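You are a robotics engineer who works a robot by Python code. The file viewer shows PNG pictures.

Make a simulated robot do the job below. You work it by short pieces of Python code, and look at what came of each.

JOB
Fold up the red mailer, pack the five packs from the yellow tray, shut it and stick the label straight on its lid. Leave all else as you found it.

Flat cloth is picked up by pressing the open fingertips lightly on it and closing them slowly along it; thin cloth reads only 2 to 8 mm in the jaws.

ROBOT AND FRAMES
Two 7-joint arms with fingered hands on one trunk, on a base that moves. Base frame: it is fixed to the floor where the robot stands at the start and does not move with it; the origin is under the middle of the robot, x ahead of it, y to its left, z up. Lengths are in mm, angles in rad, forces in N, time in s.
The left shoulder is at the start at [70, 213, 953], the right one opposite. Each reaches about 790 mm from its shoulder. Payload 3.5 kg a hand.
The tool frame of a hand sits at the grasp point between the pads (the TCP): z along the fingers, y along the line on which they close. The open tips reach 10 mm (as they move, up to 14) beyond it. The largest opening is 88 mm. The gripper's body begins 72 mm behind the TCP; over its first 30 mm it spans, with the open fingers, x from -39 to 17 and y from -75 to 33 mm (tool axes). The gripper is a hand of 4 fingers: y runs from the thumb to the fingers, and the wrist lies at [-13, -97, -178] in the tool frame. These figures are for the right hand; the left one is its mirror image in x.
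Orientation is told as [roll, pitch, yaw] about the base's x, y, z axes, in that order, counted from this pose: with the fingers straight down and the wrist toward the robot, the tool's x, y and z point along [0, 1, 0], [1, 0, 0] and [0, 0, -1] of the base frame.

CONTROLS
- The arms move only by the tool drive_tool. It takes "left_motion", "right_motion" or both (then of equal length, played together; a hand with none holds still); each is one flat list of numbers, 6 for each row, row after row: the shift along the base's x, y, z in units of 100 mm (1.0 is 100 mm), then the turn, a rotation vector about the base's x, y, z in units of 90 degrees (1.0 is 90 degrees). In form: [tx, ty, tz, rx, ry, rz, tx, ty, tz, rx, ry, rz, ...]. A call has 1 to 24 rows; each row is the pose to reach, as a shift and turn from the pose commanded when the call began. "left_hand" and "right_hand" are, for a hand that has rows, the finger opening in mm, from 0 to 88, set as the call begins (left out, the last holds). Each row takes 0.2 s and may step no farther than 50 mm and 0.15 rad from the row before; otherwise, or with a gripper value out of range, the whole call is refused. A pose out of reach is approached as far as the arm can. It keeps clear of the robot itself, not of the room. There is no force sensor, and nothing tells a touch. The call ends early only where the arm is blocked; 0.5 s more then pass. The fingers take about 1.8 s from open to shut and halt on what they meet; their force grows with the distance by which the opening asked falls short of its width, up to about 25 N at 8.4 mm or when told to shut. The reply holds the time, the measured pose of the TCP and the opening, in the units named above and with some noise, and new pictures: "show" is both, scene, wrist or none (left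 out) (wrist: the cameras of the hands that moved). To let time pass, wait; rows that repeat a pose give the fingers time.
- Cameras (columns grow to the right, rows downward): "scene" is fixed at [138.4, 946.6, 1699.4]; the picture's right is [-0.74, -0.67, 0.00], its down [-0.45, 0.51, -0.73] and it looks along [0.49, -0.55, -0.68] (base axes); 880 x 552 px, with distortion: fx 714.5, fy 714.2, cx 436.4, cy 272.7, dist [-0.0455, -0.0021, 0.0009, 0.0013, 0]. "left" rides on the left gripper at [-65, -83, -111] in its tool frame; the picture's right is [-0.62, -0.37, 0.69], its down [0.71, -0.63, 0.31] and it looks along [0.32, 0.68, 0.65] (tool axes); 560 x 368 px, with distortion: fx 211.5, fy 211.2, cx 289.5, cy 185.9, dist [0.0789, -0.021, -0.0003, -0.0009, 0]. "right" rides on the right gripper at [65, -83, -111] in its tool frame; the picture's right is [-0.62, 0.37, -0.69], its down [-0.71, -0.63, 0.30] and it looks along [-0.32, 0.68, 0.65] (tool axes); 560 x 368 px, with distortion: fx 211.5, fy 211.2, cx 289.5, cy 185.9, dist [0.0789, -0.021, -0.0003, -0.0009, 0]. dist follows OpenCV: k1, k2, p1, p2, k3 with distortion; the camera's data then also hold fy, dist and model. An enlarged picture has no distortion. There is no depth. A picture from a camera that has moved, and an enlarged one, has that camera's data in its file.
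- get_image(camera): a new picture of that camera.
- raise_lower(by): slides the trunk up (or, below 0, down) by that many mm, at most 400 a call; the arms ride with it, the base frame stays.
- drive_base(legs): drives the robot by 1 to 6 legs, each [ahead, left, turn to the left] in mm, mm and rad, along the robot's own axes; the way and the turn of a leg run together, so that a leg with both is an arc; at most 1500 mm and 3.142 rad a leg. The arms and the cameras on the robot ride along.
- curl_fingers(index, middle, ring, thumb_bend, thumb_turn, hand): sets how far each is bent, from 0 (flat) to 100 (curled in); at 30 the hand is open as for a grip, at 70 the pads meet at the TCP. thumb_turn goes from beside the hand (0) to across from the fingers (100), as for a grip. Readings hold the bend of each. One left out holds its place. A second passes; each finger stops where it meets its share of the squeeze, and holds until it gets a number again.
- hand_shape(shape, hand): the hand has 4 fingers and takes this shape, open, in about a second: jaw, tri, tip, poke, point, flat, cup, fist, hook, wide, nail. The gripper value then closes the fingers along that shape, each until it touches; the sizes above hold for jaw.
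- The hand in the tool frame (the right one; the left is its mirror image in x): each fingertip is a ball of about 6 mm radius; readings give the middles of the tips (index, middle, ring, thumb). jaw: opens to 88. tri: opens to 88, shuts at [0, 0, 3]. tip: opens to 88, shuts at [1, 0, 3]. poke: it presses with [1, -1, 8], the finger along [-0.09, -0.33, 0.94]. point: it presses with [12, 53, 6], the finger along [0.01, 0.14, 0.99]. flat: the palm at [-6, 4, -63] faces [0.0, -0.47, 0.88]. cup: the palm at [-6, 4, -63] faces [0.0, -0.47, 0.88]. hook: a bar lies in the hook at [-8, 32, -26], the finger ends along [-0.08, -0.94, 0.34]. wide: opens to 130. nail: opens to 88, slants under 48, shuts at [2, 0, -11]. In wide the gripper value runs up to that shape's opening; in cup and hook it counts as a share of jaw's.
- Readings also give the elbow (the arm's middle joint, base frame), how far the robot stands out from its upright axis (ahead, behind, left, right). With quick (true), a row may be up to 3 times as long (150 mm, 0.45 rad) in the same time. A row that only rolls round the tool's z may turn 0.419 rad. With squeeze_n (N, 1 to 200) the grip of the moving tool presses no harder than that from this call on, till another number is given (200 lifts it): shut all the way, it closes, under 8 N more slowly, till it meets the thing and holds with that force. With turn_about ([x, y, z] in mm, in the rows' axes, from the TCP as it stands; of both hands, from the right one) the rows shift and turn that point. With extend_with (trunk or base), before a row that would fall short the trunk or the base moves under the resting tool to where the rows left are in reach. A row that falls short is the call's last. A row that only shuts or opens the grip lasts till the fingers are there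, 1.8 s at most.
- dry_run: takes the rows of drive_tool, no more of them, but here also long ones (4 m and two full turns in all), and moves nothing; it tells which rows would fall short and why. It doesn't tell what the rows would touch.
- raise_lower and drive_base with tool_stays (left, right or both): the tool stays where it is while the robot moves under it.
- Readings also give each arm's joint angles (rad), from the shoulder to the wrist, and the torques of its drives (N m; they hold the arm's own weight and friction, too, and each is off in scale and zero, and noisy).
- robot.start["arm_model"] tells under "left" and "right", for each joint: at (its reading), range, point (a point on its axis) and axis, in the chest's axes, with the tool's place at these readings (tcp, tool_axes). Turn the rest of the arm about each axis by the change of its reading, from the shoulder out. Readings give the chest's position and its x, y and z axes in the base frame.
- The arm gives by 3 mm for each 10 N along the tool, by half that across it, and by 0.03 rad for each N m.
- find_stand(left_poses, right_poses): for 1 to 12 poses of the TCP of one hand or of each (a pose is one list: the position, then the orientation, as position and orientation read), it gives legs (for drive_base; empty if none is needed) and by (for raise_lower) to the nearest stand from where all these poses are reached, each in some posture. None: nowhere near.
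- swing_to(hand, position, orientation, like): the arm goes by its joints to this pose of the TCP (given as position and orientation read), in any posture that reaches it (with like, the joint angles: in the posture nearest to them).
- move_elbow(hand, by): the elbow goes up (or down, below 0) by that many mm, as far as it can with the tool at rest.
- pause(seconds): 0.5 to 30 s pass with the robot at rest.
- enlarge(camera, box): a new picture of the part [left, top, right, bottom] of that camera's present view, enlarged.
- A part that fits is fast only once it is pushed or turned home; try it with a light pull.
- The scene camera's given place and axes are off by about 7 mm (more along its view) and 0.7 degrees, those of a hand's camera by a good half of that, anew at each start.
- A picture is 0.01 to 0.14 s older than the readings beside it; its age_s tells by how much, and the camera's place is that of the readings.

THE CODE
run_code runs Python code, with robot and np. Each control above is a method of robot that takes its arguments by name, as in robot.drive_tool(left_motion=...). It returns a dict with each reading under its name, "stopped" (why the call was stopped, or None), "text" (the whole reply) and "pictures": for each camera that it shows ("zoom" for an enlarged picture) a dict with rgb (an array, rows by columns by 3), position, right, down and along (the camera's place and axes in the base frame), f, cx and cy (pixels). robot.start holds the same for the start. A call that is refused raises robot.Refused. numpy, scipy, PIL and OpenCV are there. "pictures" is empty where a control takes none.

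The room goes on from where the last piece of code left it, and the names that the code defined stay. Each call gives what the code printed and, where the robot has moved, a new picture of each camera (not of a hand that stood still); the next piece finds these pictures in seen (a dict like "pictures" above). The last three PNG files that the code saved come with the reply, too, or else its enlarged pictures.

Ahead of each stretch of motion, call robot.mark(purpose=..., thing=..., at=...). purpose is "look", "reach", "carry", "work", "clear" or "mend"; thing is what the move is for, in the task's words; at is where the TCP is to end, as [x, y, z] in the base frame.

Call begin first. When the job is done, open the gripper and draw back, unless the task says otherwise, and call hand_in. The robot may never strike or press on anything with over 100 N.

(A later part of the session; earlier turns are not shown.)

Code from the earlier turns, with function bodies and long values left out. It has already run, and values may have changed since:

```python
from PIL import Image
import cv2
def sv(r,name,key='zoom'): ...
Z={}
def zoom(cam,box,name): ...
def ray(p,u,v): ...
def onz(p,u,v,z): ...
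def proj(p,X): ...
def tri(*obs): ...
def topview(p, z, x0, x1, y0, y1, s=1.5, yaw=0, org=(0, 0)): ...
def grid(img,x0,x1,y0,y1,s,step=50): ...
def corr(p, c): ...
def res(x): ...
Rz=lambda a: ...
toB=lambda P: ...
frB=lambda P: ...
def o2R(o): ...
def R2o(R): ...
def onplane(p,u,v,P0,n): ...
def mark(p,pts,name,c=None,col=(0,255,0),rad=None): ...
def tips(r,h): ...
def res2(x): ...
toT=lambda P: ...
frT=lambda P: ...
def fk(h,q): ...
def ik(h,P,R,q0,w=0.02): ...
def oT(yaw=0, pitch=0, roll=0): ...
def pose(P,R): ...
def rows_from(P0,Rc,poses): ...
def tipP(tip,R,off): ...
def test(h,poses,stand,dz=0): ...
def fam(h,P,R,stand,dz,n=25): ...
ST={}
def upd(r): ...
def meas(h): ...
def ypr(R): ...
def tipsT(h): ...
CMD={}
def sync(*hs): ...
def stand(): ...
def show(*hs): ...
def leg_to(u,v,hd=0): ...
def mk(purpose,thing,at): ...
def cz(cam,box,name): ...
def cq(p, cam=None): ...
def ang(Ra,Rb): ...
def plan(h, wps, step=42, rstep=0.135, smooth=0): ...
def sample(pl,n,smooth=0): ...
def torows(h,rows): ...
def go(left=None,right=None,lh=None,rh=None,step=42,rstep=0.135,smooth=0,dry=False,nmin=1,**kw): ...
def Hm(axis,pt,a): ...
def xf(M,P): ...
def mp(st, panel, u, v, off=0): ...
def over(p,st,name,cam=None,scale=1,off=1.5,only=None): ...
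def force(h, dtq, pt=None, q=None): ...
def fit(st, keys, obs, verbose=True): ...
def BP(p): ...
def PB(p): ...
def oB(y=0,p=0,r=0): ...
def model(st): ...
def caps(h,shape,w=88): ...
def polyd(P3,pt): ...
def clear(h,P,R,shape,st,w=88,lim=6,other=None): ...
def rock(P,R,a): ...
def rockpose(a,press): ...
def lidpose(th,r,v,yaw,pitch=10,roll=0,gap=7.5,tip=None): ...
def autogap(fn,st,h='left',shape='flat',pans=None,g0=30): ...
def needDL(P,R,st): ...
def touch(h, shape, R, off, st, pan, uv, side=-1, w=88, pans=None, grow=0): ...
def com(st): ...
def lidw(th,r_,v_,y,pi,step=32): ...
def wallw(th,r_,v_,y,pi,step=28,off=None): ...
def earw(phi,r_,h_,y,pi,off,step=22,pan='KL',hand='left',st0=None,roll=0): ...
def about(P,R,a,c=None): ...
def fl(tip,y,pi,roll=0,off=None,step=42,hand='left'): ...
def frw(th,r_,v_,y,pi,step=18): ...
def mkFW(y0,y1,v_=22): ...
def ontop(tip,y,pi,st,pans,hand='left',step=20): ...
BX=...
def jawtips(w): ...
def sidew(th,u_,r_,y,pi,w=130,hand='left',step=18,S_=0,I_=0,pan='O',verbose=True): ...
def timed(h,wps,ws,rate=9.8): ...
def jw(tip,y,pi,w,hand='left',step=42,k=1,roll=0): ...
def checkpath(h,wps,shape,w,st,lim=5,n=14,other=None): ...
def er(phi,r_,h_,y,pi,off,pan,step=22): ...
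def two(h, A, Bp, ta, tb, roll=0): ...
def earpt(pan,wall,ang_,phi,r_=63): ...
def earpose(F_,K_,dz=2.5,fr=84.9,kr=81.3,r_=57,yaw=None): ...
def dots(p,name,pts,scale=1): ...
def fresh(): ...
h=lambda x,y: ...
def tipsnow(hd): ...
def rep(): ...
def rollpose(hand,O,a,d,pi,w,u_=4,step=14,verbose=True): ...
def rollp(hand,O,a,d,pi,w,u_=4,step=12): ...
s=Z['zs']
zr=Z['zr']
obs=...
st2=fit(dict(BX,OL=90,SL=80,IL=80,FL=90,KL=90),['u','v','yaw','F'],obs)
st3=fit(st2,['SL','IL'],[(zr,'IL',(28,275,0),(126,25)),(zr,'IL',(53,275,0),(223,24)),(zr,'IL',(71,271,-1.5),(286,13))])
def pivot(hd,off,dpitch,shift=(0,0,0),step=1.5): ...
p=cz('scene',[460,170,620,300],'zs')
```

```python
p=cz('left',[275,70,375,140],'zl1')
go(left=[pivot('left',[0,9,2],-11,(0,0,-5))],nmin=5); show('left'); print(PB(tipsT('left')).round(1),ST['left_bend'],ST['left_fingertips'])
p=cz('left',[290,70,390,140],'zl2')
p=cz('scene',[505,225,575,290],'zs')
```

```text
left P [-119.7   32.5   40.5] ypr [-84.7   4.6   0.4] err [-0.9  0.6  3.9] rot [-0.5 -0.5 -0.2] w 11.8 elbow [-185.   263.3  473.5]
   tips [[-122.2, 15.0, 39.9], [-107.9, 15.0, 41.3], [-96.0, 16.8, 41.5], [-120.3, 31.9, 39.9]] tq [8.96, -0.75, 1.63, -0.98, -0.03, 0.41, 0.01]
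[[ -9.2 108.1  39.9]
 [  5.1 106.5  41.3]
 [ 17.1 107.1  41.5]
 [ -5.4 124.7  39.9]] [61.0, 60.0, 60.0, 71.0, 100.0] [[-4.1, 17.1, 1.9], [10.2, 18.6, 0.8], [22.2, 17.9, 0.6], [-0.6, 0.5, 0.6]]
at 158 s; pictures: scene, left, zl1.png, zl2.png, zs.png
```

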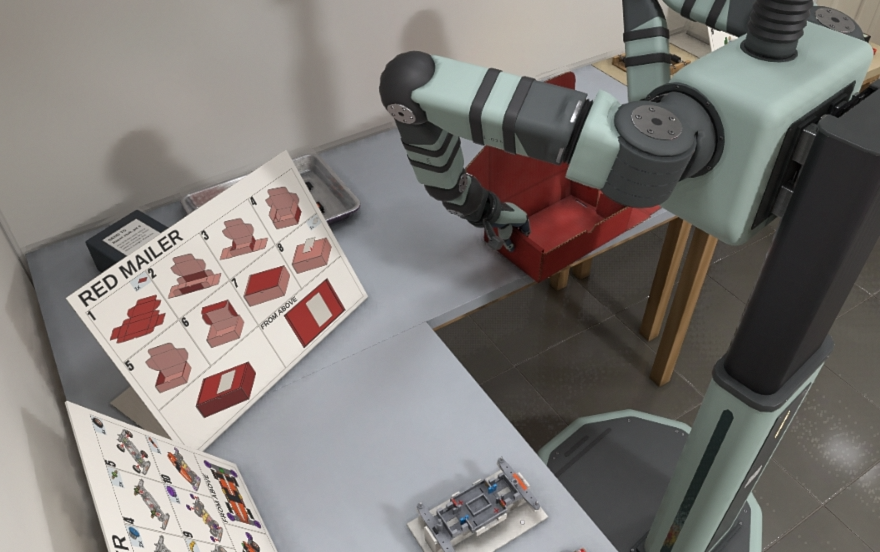

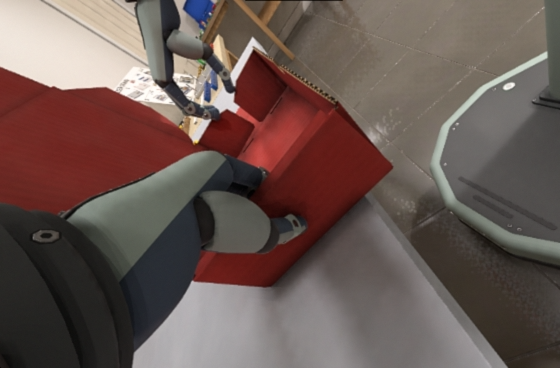

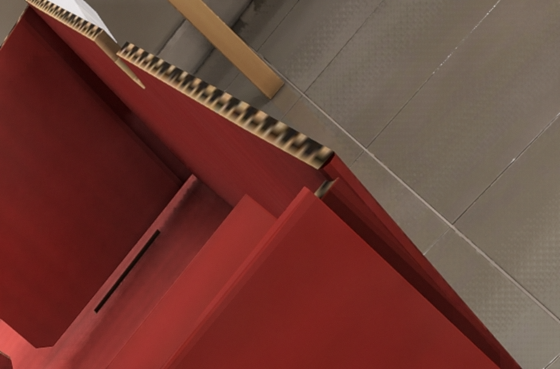

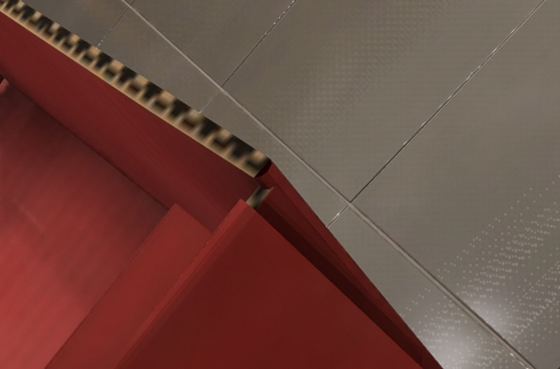

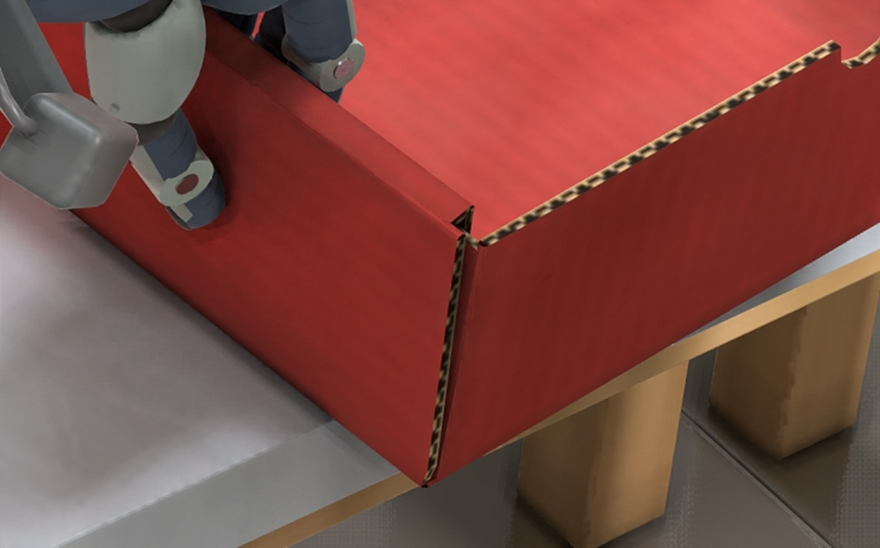

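```python
P0,Re=CMD['left']
go(left=[(P0+[0,0,-16],Re,3)],squeeze_n=13); show('left'); print(PB(tipsT('left')).round(1),ST['left_bend'],ST['left_fingertips'])
p=cz('left',[270,50,420,170],'zl2')
p=cz('scene',[490,215,575,290],'zs')
```

```text
left P [-118.4   31.9   27.8] ypr [-84.7   4.6   0.4] err [ 0.4 -0.   7.2] rot [-0.6 -0.5 -0.2] w 13.7 elbow [-182.   259.1  461.7]
   tips [[-120.9, 14.4, 27.3], [-106.9, 14.6, 27.7], [-94.6, 16.1, 28.8], [-118.7, 31.7, 27.1]] tq [7.32, -1.2, 0.81, -0.89, 0.21, 0.97, -0.1]
[[ -7.9 107.4  27.3]
 [  6.  106.1  27.7]
 [ 18.4 106.3  28.8]
 [ -3.9 124.3  27.1]] [61.0, 60.0, 60.0, 73.0, 100.0] [[-4.1, 17.1, 1.9], [9.8, 18.2, 1.6], [22.2, 17.9, 0.6], [-0.3, 0.1, 0.7]]
at 160 s; pictures: scene, left, zl2.png, zs.png
```

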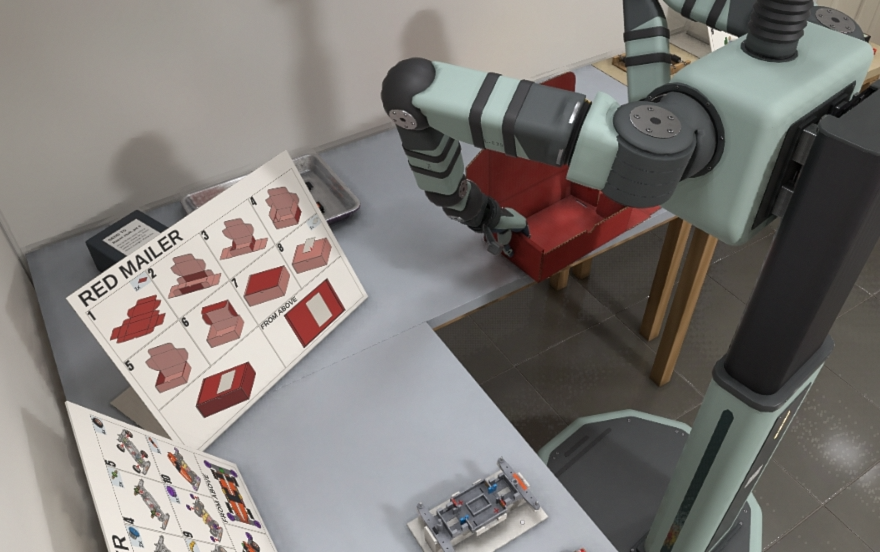

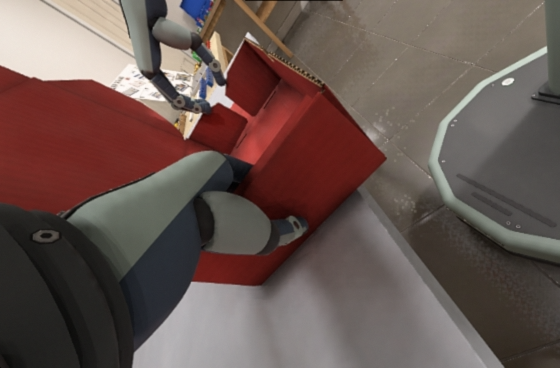

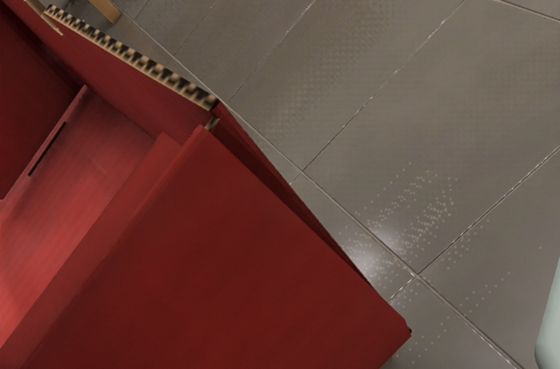

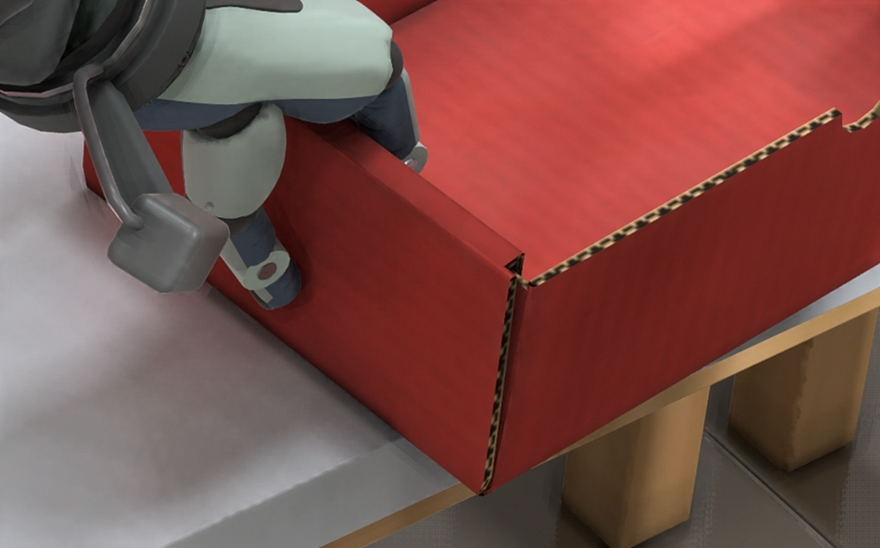

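```python
p=cz('left',[295,65,350,105],'zl2'); 
s=cz('scene',[525,232,565,262],'zs')
s2=cz('scene',[470,170,630,300],'zs2')
```

```text
at 160 s; pictures: zl2.png, zs.png, zs2.png
```

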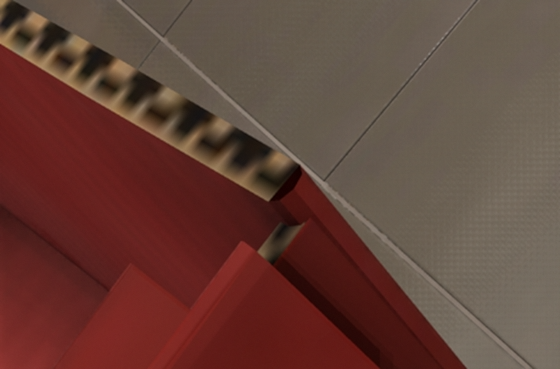

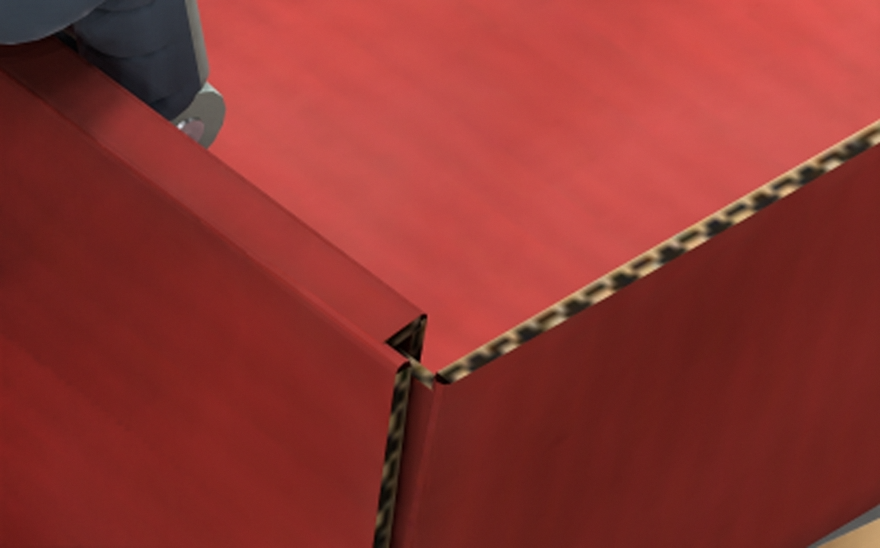

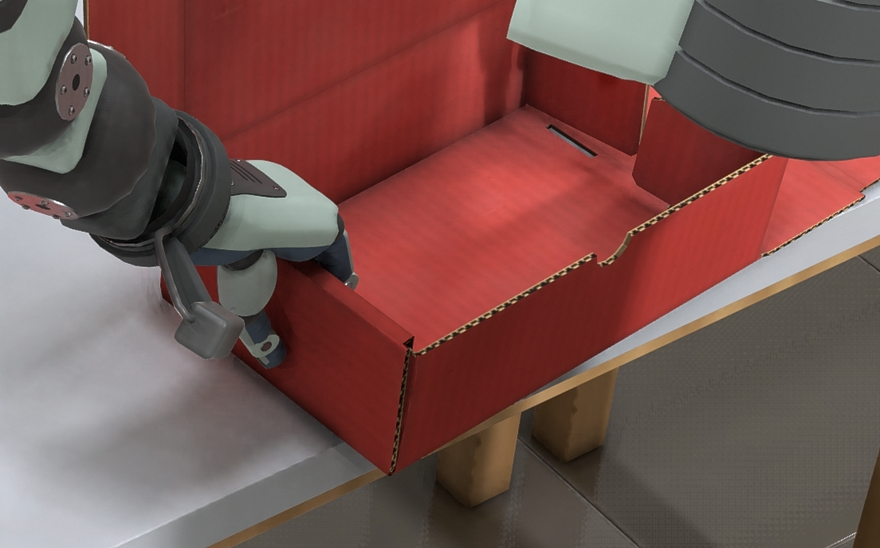

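```python
P0,Re=CMD['left']
go(left=[(P0+[0,0,-10],Re,2.5)]); show('left'); print(PB(tipsT('left')).round(1),ST['left_bend'],ST['left_fingertips'])
s=cz('scene',[525,232,565,262],'zs')
s2=cz('scene',[485,205,555,265],'zs2')
```

```text
left P [-118.8   31.9   16.3] ypr [-84.7   4.6   0.5] err [-0.  -0.   5.7] rot [-0.6 -0.6 -0.2] w 13.0 elbow [-180.9  257.   449.1]
   tips [[-121.3, 14.4, 15.8], [-107.3, 14.6, 16.3], [-93.9, 17.5, 19.0], [-119.1, 31.7, 15.6]] tq [6.86, -1.42, 1.39, -0.54, 0.13, 0.6, -0.08]
[[ -8.3 107.4  15.8]
 [  5.6 106.1  16.3]
 [ 19.3 107.5  19. ]
 [ -4.3 124.4  15.6]] [62.0, 60.0, 61.0, 73.0, 100.0] [[-4.1, 17.1, 1.9], [9.8, 18.2, 1.6], [23.5, 16.8, -1.1], [-0.3, 0.1, 0.7]]
at 161 s; pictures: scene, left, zs.png, zs2.png
```

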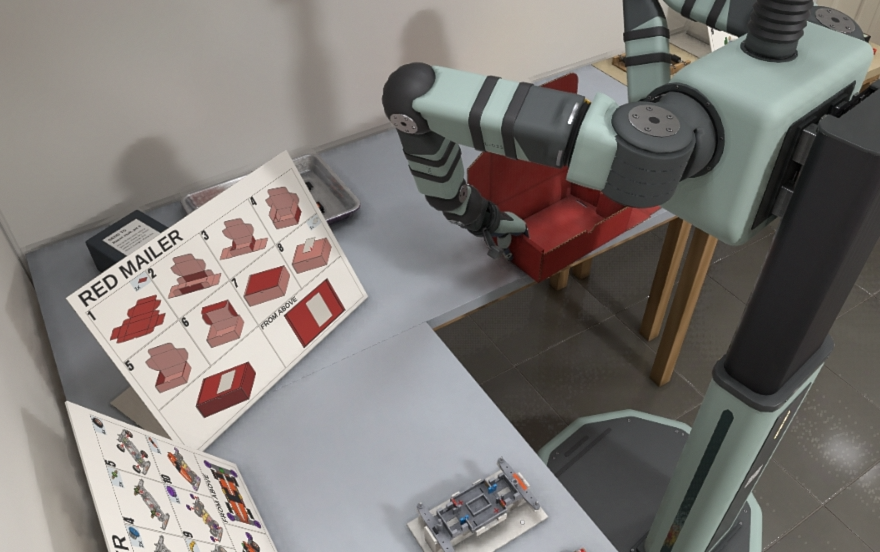

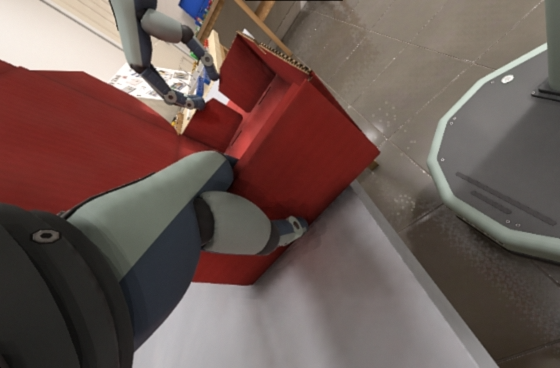

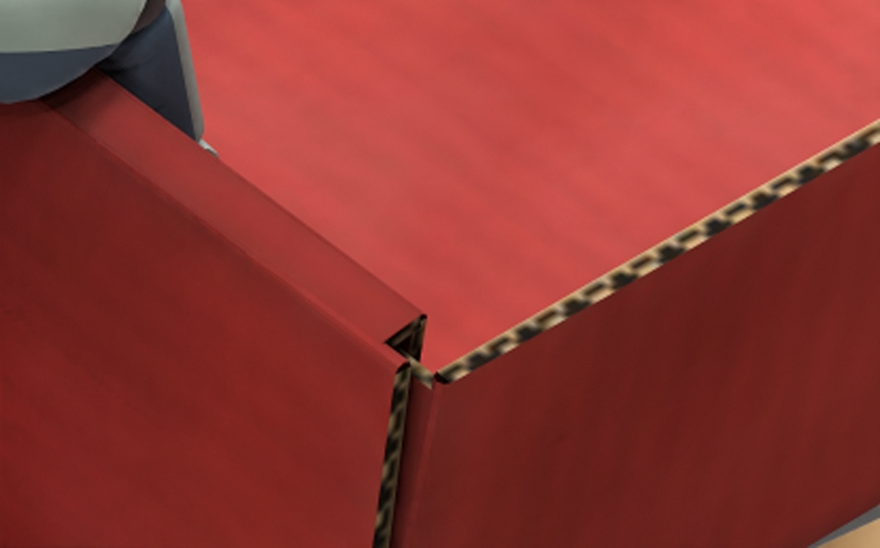

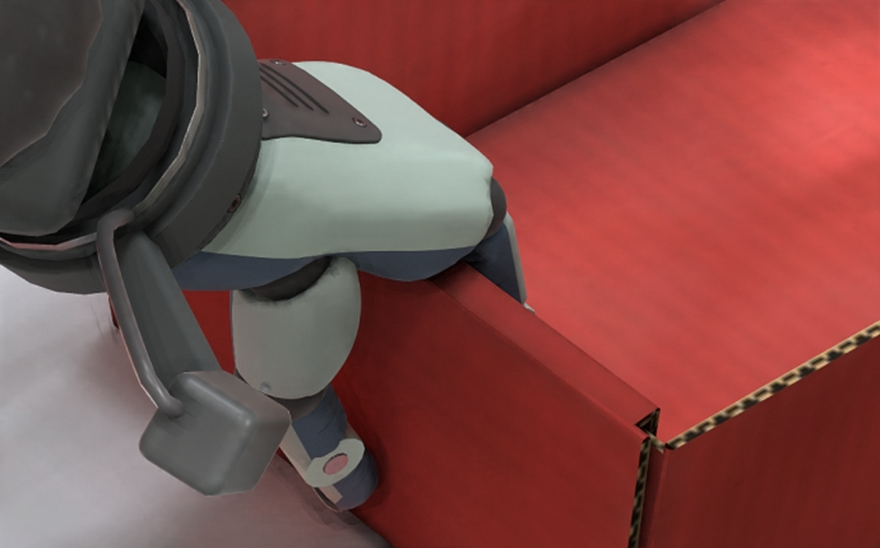

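```python
BX.update(SL=82,IL=98,F=87,K=85)
P0,Re=CMD['right']
wr=[(P0+[0,0,22],Re,14),(BP([-5,-160,125]),oB(35,5)),(BP([0,-215,135]),oB(70,12))]
checkpath('right',wr,'jaw',54,BX,lim=8,n=12)
if go(right=wr,dry=True):
    mk('reach','right side wall of the red mailer',wr[-1][0])
    go(right=[(P0+[0,0,14],Re,14)])
    go(right=wr[1:],rh=54,smooth=1); show('right')
    r=robot.get_image(camera='right'); p=r['pictures']['right']; p['cam']='right'; Z['r']=p; over(p,BX,'r_o',scale=2)
```

```text
right 0 [  -3.2 -115.5   86.1] {'thumb/FR': 3, 'middle/KR': 5}
11 rows: right hand would fall short: row 4 (row 4: joint 4 at its end (1 is at the shoulder); short by 10.0 mm and 0.105 rad; another posture of the arm reaches the last pose; with extend_with the robot looks for a place from which the rows are in reach)
at 161 s; pictures: scene
```

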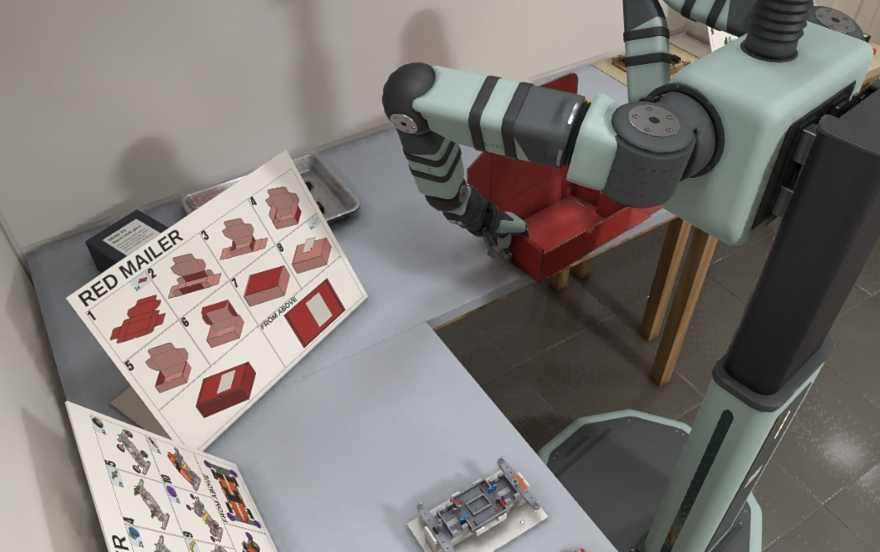

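```python
P0,Re=CMD['right']
for wr in ([(P0+[0,0,15],Re,14),(BP([12,-130,92]),oB(25,0)),(BP([18,-160,95]),oB(55,3)),(BP([25,-215,125]),oB(80,12))],
           [(P0+[0,0,15],Re,14),(BP([15,-140,88]),oB(30,-3)),(BP([25,-215,115]),oB(75,8))]):
    checkpath('right',wr,'jaw',54,BX,lim=6,n=12)
    go(right=wr,dry=True)
```

```text
right 0 [  -3.2 -115.5   87.2] {'thumb/FR': 4, 'middle/KR': 6}
12 rows: every row is in reach
right 0 [  -3.2 -115.5   86.4] {'thumb/FR': 4, 'middle/KR': 5}
right 1 [   0.3 -120.3   88.8] {'middle/KR': 5}
right 2 [   4.8 -126.3   88.5] {'middle/KR': 4}
right 3 [   9.3 -132.3   88.3] {'index/KR': 5, 'middle/KR': 4}
right 4 [  13.7 -138.3   88.1] {'index/KR': 3, 'middle/KR': 5}
11 rows: every row is in reach
at 161 s; pictures: scene
```

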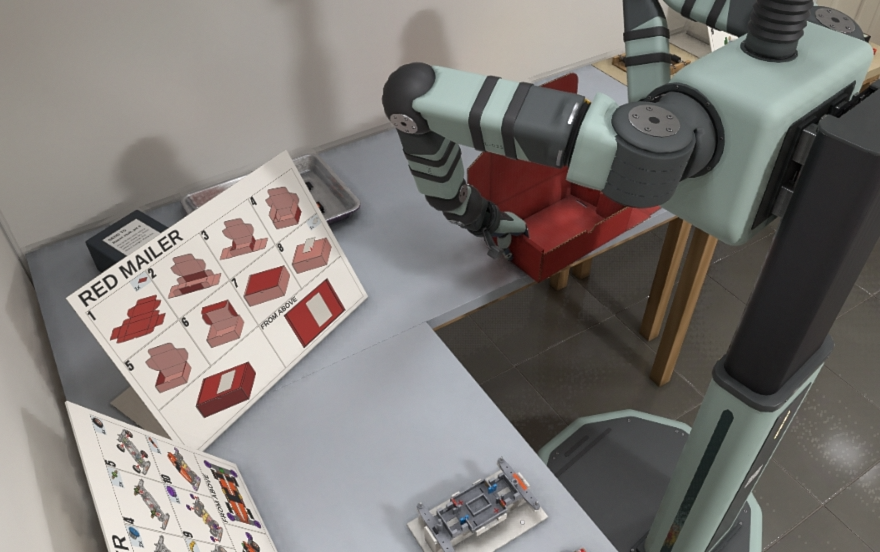

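```python
wr=[(P0+[0,0,16],Re,12),(BP([12,-130,93]),oB(25,0)),(BP([18,-160,96]),oB(55,3)),(BP([25,-215,125]),oB(80,12))]
mk('reach','right side wall of the red mailer',wr[-1][0])
go(right=wr,rh=54); show('right')
r=robot.get_image(camera='right'); p=r['pictures']['right']; p['cam']='right'; Z['r']=p; over(p,BX,'r_o',scale=2)
```

```text
right P [ -56.  -300.9  126.1] ypr [86.  12.1  0.1] err [-2.1  1.8  1.1] rot [ 0.1  0.1 -0.1] w 56.0 elbow [-149.6 -515.7  540.1]
   tips [[-59.8, -267.2, 129.0], [-45.1, -269.6, 129.4], [-30.6, -269.7, 132.9], [-58.1, -333.5, 115.9]] tq [10.28, -6.17, 2.61, -1.08, -0.86, -0.09, 0.17]
at 164 s; pictures: scene, right, r_o.png
```

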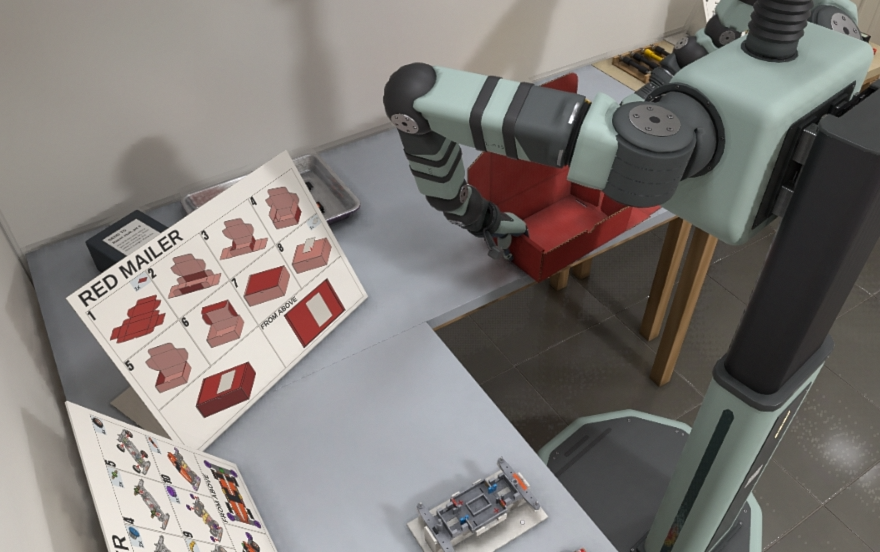

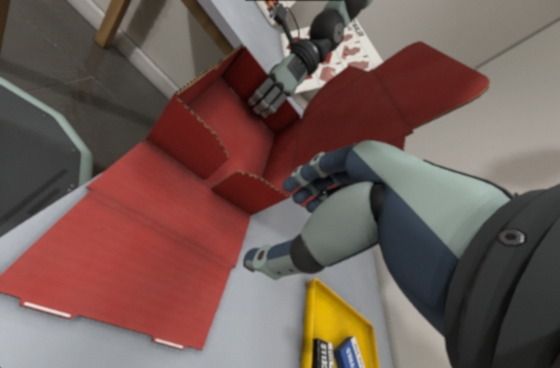

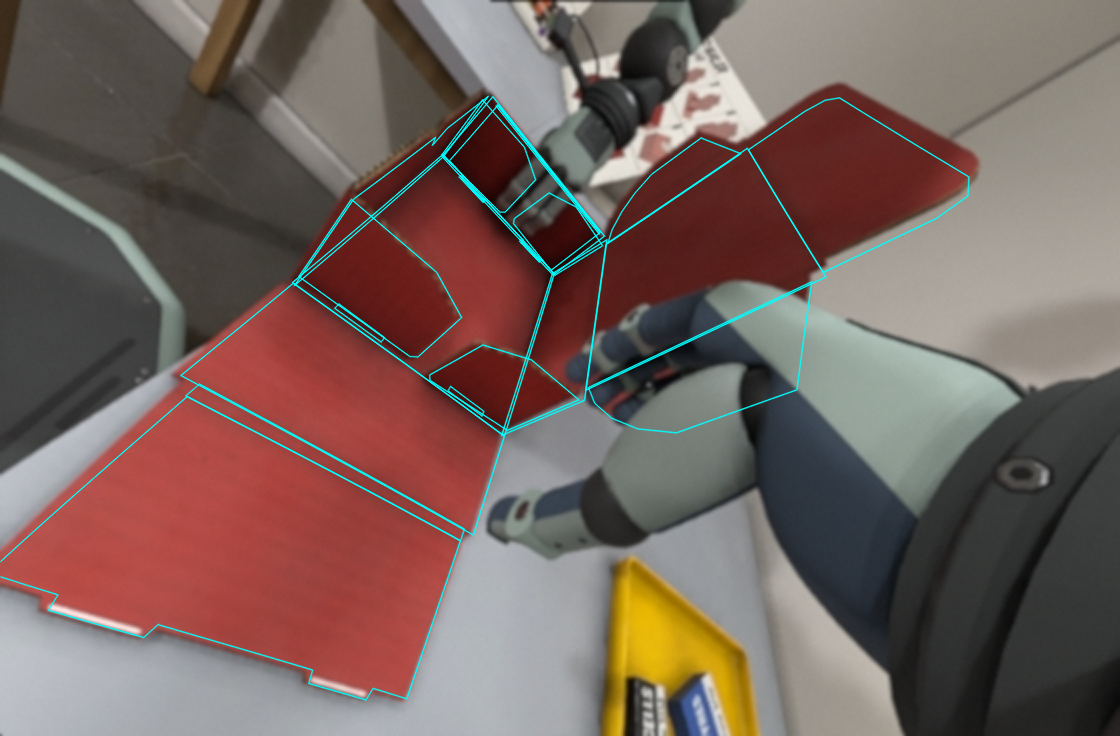

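```python
p=cz('right',[205,60,305,145],'zr')
im=np.clip((p['rgb']/255.)**0.6*300,0,255).astype(np.uint8); Image.fromarray(cv2.resize(im,None,fx=2,fy=2,interpolation=cv2.INTER_CUBIC)).save('zr2.png')
s=cz('scene',[525,232,565,262],'zs')
```

```text
at 164 s; pictures: zr.png, zr2.png, zs.png
```

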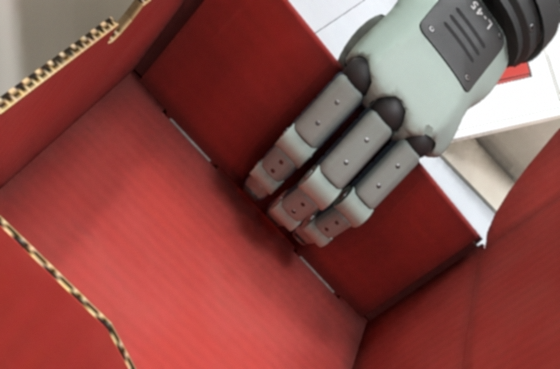

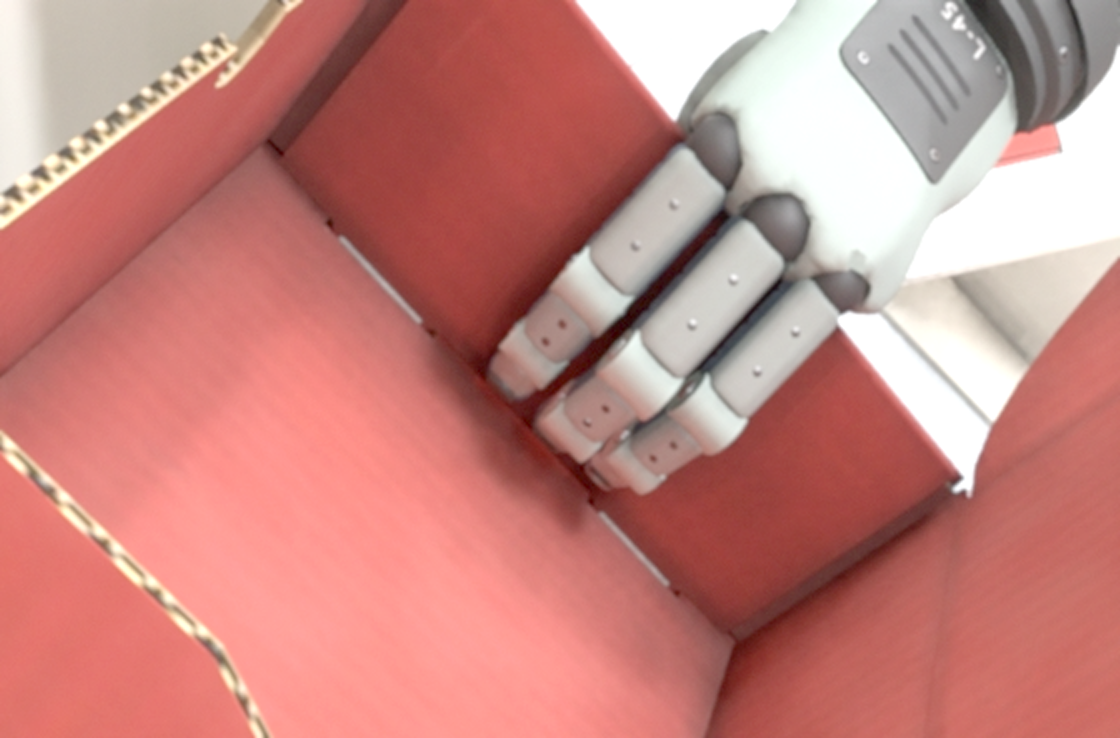

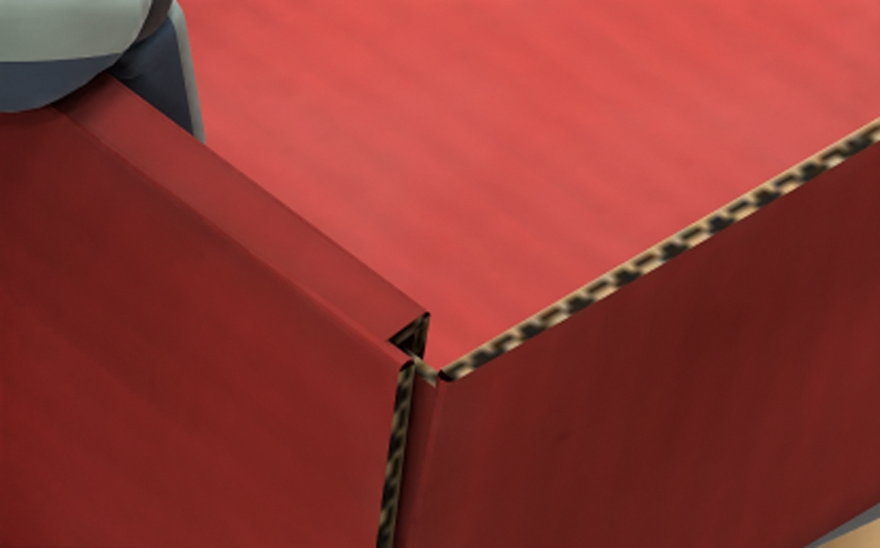

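```python
def boxst(u,v,yaw,rho=0,lift=0,**kw):
    r_=np.radians(rho); d=Rz(np.radians(yaw))@[0,121*(1-np.cos(r_)),0]
    return dict(BX,u=u+d[0],v=v+d[1],yaw=yaw,roll=-rho,w=121*np.sin(r_)+lift,**kw)
def H(P,R):
    M=np.eye(4); M[:3,:3]=R; M[:3,3]=P; return M
Pm,Rm=meas('left'); GL=np.linalg.inv(model(BX)['base'][0])@H(np.r_[CMD['left'][0][:2],Pm[2]],CMD['left'][1])
def lhold(st,step=25):
    M=model(st)['base'][0]@GL; return (M[:3,3],M[:3,:3],step)
TB=(-25,-80,0)
S1=boxst(BX['u'],BX['v'],BX['yaw'],0,1.5); S2=boxst(-45,-83,1.5,4,2); S3=boxst(*TB,10,1); S4=boxst(*TB,19,0)
wl=[lhold(S1,6),lhold(S2,18),lhold(S3,12),lhold(S4,3)]
for P,R,_ in wl: print(P.round(1),ypr(R))
print('edge',mp(S4,'IR',0,-271).round(1), 'd52',mp(S4,'IR',0,-252.5).round(1))
Rr=oT(90,62); offR=jawtips(54)[1]*[-1,1,1]
tip_in=mp(S4,'IR',4,-252.5,-1.5)+[0,0,-22]
Pin=tipP(tip_in,Rr,offR); Pw=Pin+[0,-50,0]
print(Pin,clear('right',Pin,Rr,'jaw',S4,w=54,lim=30))
wr=[(np.array([-45,-370,120.]),oT(90,35)),(Pw,Rr)]
print(go(left=wl,right=wr,dry=True)); print(go(right=wr+[(Pin,Rr)],dry=True))
```

```text
[-118.8   31.9   16.7] [-84.5   4.    0. ]
[-52.2  42.4  16.9] [-89.1   8.    0. ]
[-29.   47.   15.4] [-90.6  14.    0.1]
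[-29.   49.   13.3] [-90.7  23.    0.2]
edge [ -25.  -329.2  129.8] d52 [ -25.  -311.7  123.8]
[ -29.7 -331.5   73.3] {'index/IR': 5, 'middle/IR': 5, 'ring/IR': 5, 'cuff/table': 28, 'cam/table': 28}
8 rows: every row is in reach
True
8 rows: every row is in reach
True
at 164 s; pictures: scene
```

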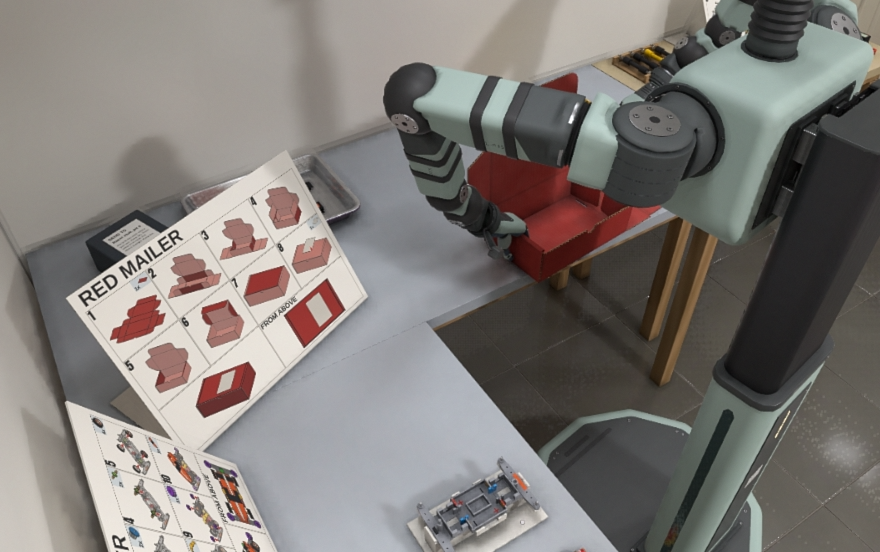

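```python
S2=boxst(-45,-83,1.5,3,2); S3=boxst(*TB,9,2); S4=boxst(*TB,19,2)
wl=[lhold(S1,4),lhold(S2,14),lhold(S3,8),lhold(S4,1.0)]
Pw=Pin+[0,-58,0]
wr=[(np.array([-45,-392,125.]),oT(90,35)),(Pw,Rr)]
mk('work','red mailer, slid onto the table and tipped to lift its right side panel',wl[-1][0])
go(left=wl,right=wr,squeeze_n=22); show()
r=robot.get_image(camera='right'); p=r['pictures']['right']; p['cam']='right'; Z['r']=p; over(p,S4,'r_o',scale=2)
s=cz('scene',[400,60,680,280],'zs'); over(s,S4,'zs_o')
```

```text
left P [-28.7  48.7  14.2] ypr [-90.7  22.7   0.1] err [ 0.3 -0.3 -1.1] rot [ 0.3  0.1 -0.1] w 11.1 elbow [-194.3  258.6  362.9]
   tips [[-35.5, 32.5, 19.0], [-18.8, 32.4, 19.9], [-6.3, 34.2, 21.5], [-28.5, 47.8, 13.6]] tq [12.41, 1.04, 3.21, -1.23, -0.82, -0.27, 0.0]
right P [ -30.1 -387.7   73.3] ypr [89.3 62.2  0.6] err [-0.4  1.9 -0. ] rot [ 0.2  0.3 -0.2] w 56.0 elbow [-230.2 -511.7  252.8]
   tips [[-36.0, -368.5, 100.7], [-21.2, -369.8, 99.9], [-6.7, -371.9, 102.7], [-30.1, -400.8, 41.7]] tq [8.33, 9.09, 2.65, 0.07, -0.62, 0.02, 0.18]
at 167 s; pictures: scene, right, left, r_o.png, zs.png, zs_o.png
```

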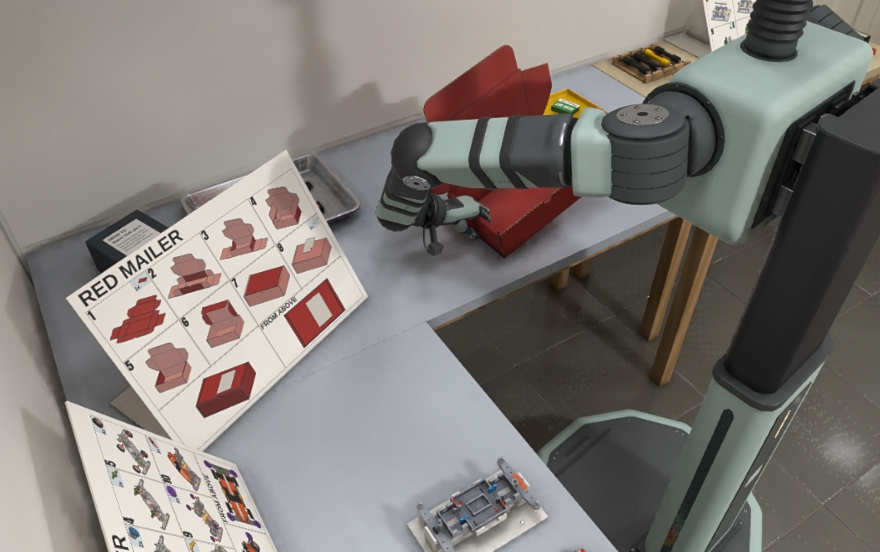

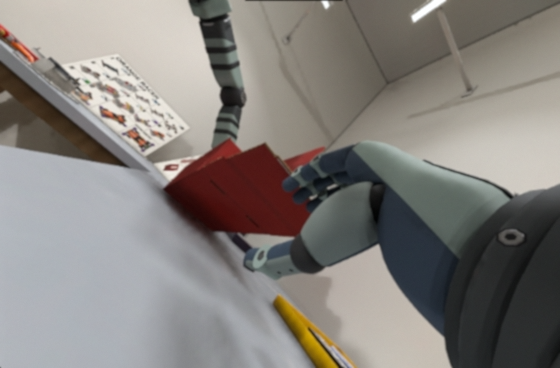

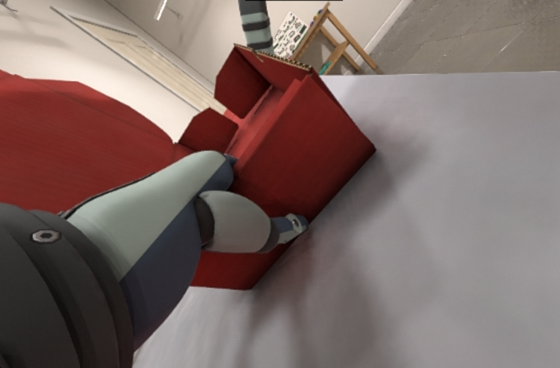

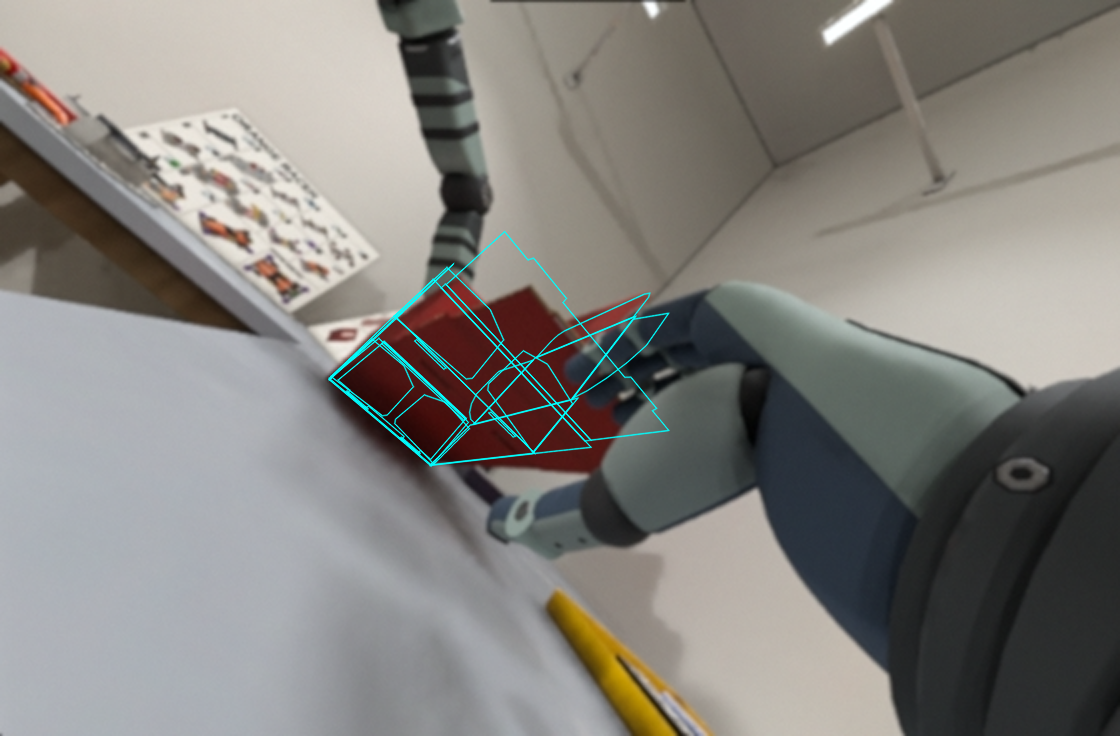

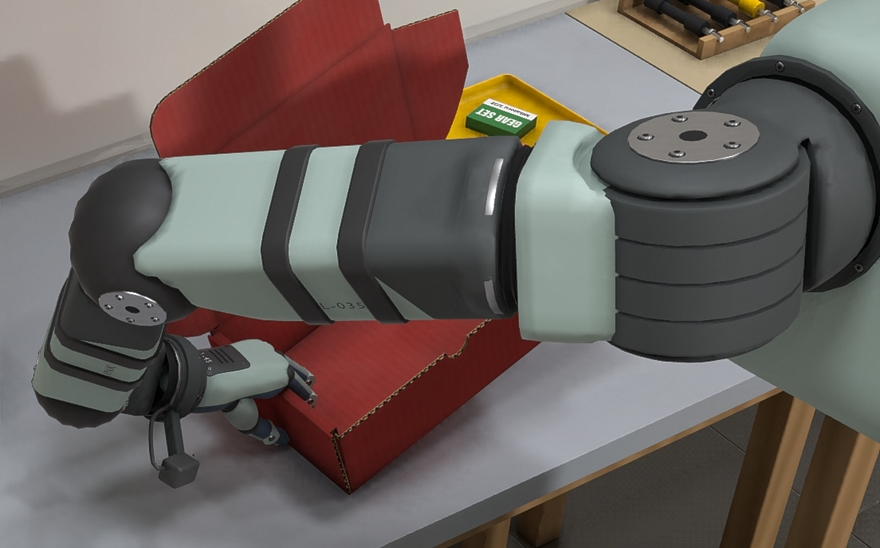

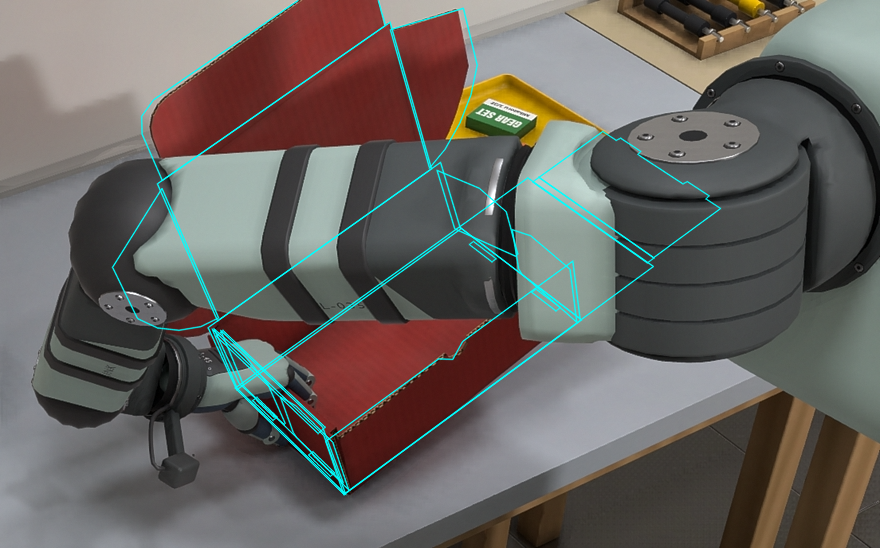

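```python
p=cz('right',[150,120,350,260],'zr'); over(p,dict(S4,OR=-12),'zr_o',scale=2,off=-1.5,only=('base','OR','SR','IR','F'))
```

```text
at 167 s; pictures: zr.png, zr_o.png
```

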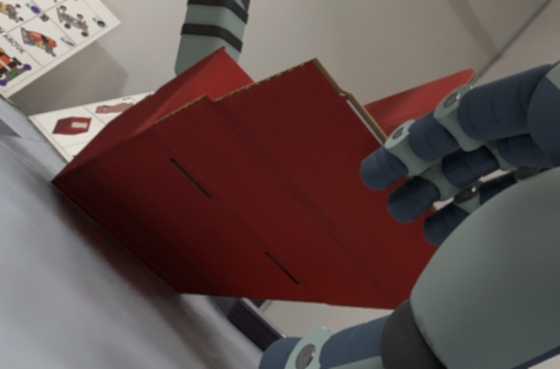

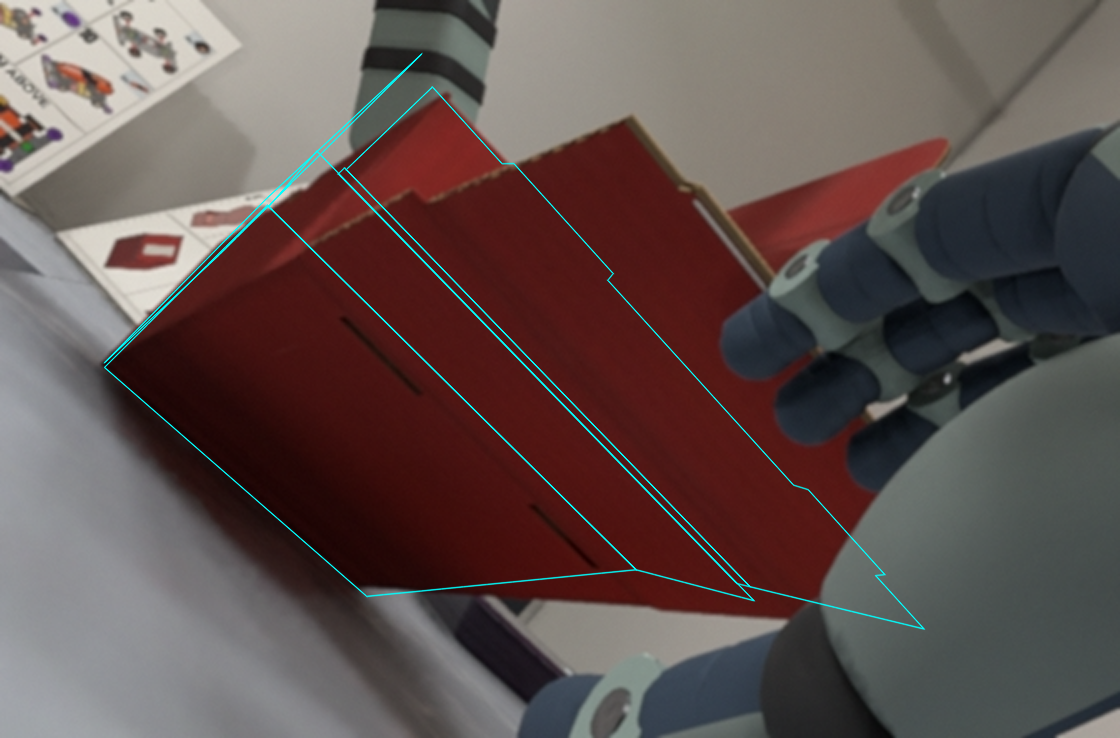

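```python
z=Z['zr']; s=Z['zs']
obs=[(z,'IR',(-70.5,-271,0),(316,59)),(z,'IR',(-53,-275,0),(349,92)),(z,'OR',(-77.5,-194,0),(207,96)),(z,'base',(-55.5,-114.3,-1.5),(171,158)),(z,'base',(-25.5,-114.3,-1.5),(211,197)),
(z,'base',(25.5,-114.3,-1.5),(266,253)),(z,'base',(55.5,-114.3,-1.5),(298,283)),(z,'base',(-78,119.3,-1.5),(52,181)),(z,'base',(78,119.3,-1.5),(180,293)),(z,'OR',(78,-194,-1.5),(329,303)),(z,'F',(-149.3,-119,-1.5),(223,47)),
(s,'base',(-78,119.3,0),(349,492)),(s,'F',(-149.3,119,0),(340,434)),(s,'F',(-138,0,0),(455,355))]
S5=fit(dict(S4,OR=0,IR=0),['u','v','w','yaw','roll','OR','IR','F'],obs)
over(z,S5,'zr_o',scale=2,off=-1.5,only=('base','OR','SR','IR','F'))
print(mp(S5,'IR',0,-271).round(1),mp(S5,'IR',0,-252.5).round(1),mp(S5,'base',0,121).round(1),mp(S5,'base',-78,121).round(1),mp(S5,'base',78,121).round(1))
```

```text
{'u': -20.9, 'v': -69.7, 'yaw': 4.3, 'F': 88.5, 'K': 85, 'D': 2, 'DL': 12.0, 'roll': -16.7, 'KL': 90, 'T': 0.0, 'tilt': 0, 'FL': 90, 'OL': 90, 'SL': 82, 'IL': 98, 'FR': 88, 'KR': 81.3, 'w': 40.0, 'OR': -7.6, 'IR': 20.6} 
res mm [[-3.3, -1.8], [-2.0, -2.0], [-9.6, 5.6], [-1.1, -0.7], [-3.1, -2.4], [-2.0, -2.5], [-3.0, -2.5], [-1.0, -3.2], [0.6, -3.2], [31.5, 10.3], [-1.0, -0.4], [-0.4, 2.1], [-4.4, 3.4], [-0.3, 0.3]]
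[  -1.8 -324.2  124.3] [  -3.  -308.2  115.1] [-29.6  46.3   7.5] [-107.4   40.5    7.5] [48.2 52.1  7.5]
at 167 s; pictures: zr_o.png
```

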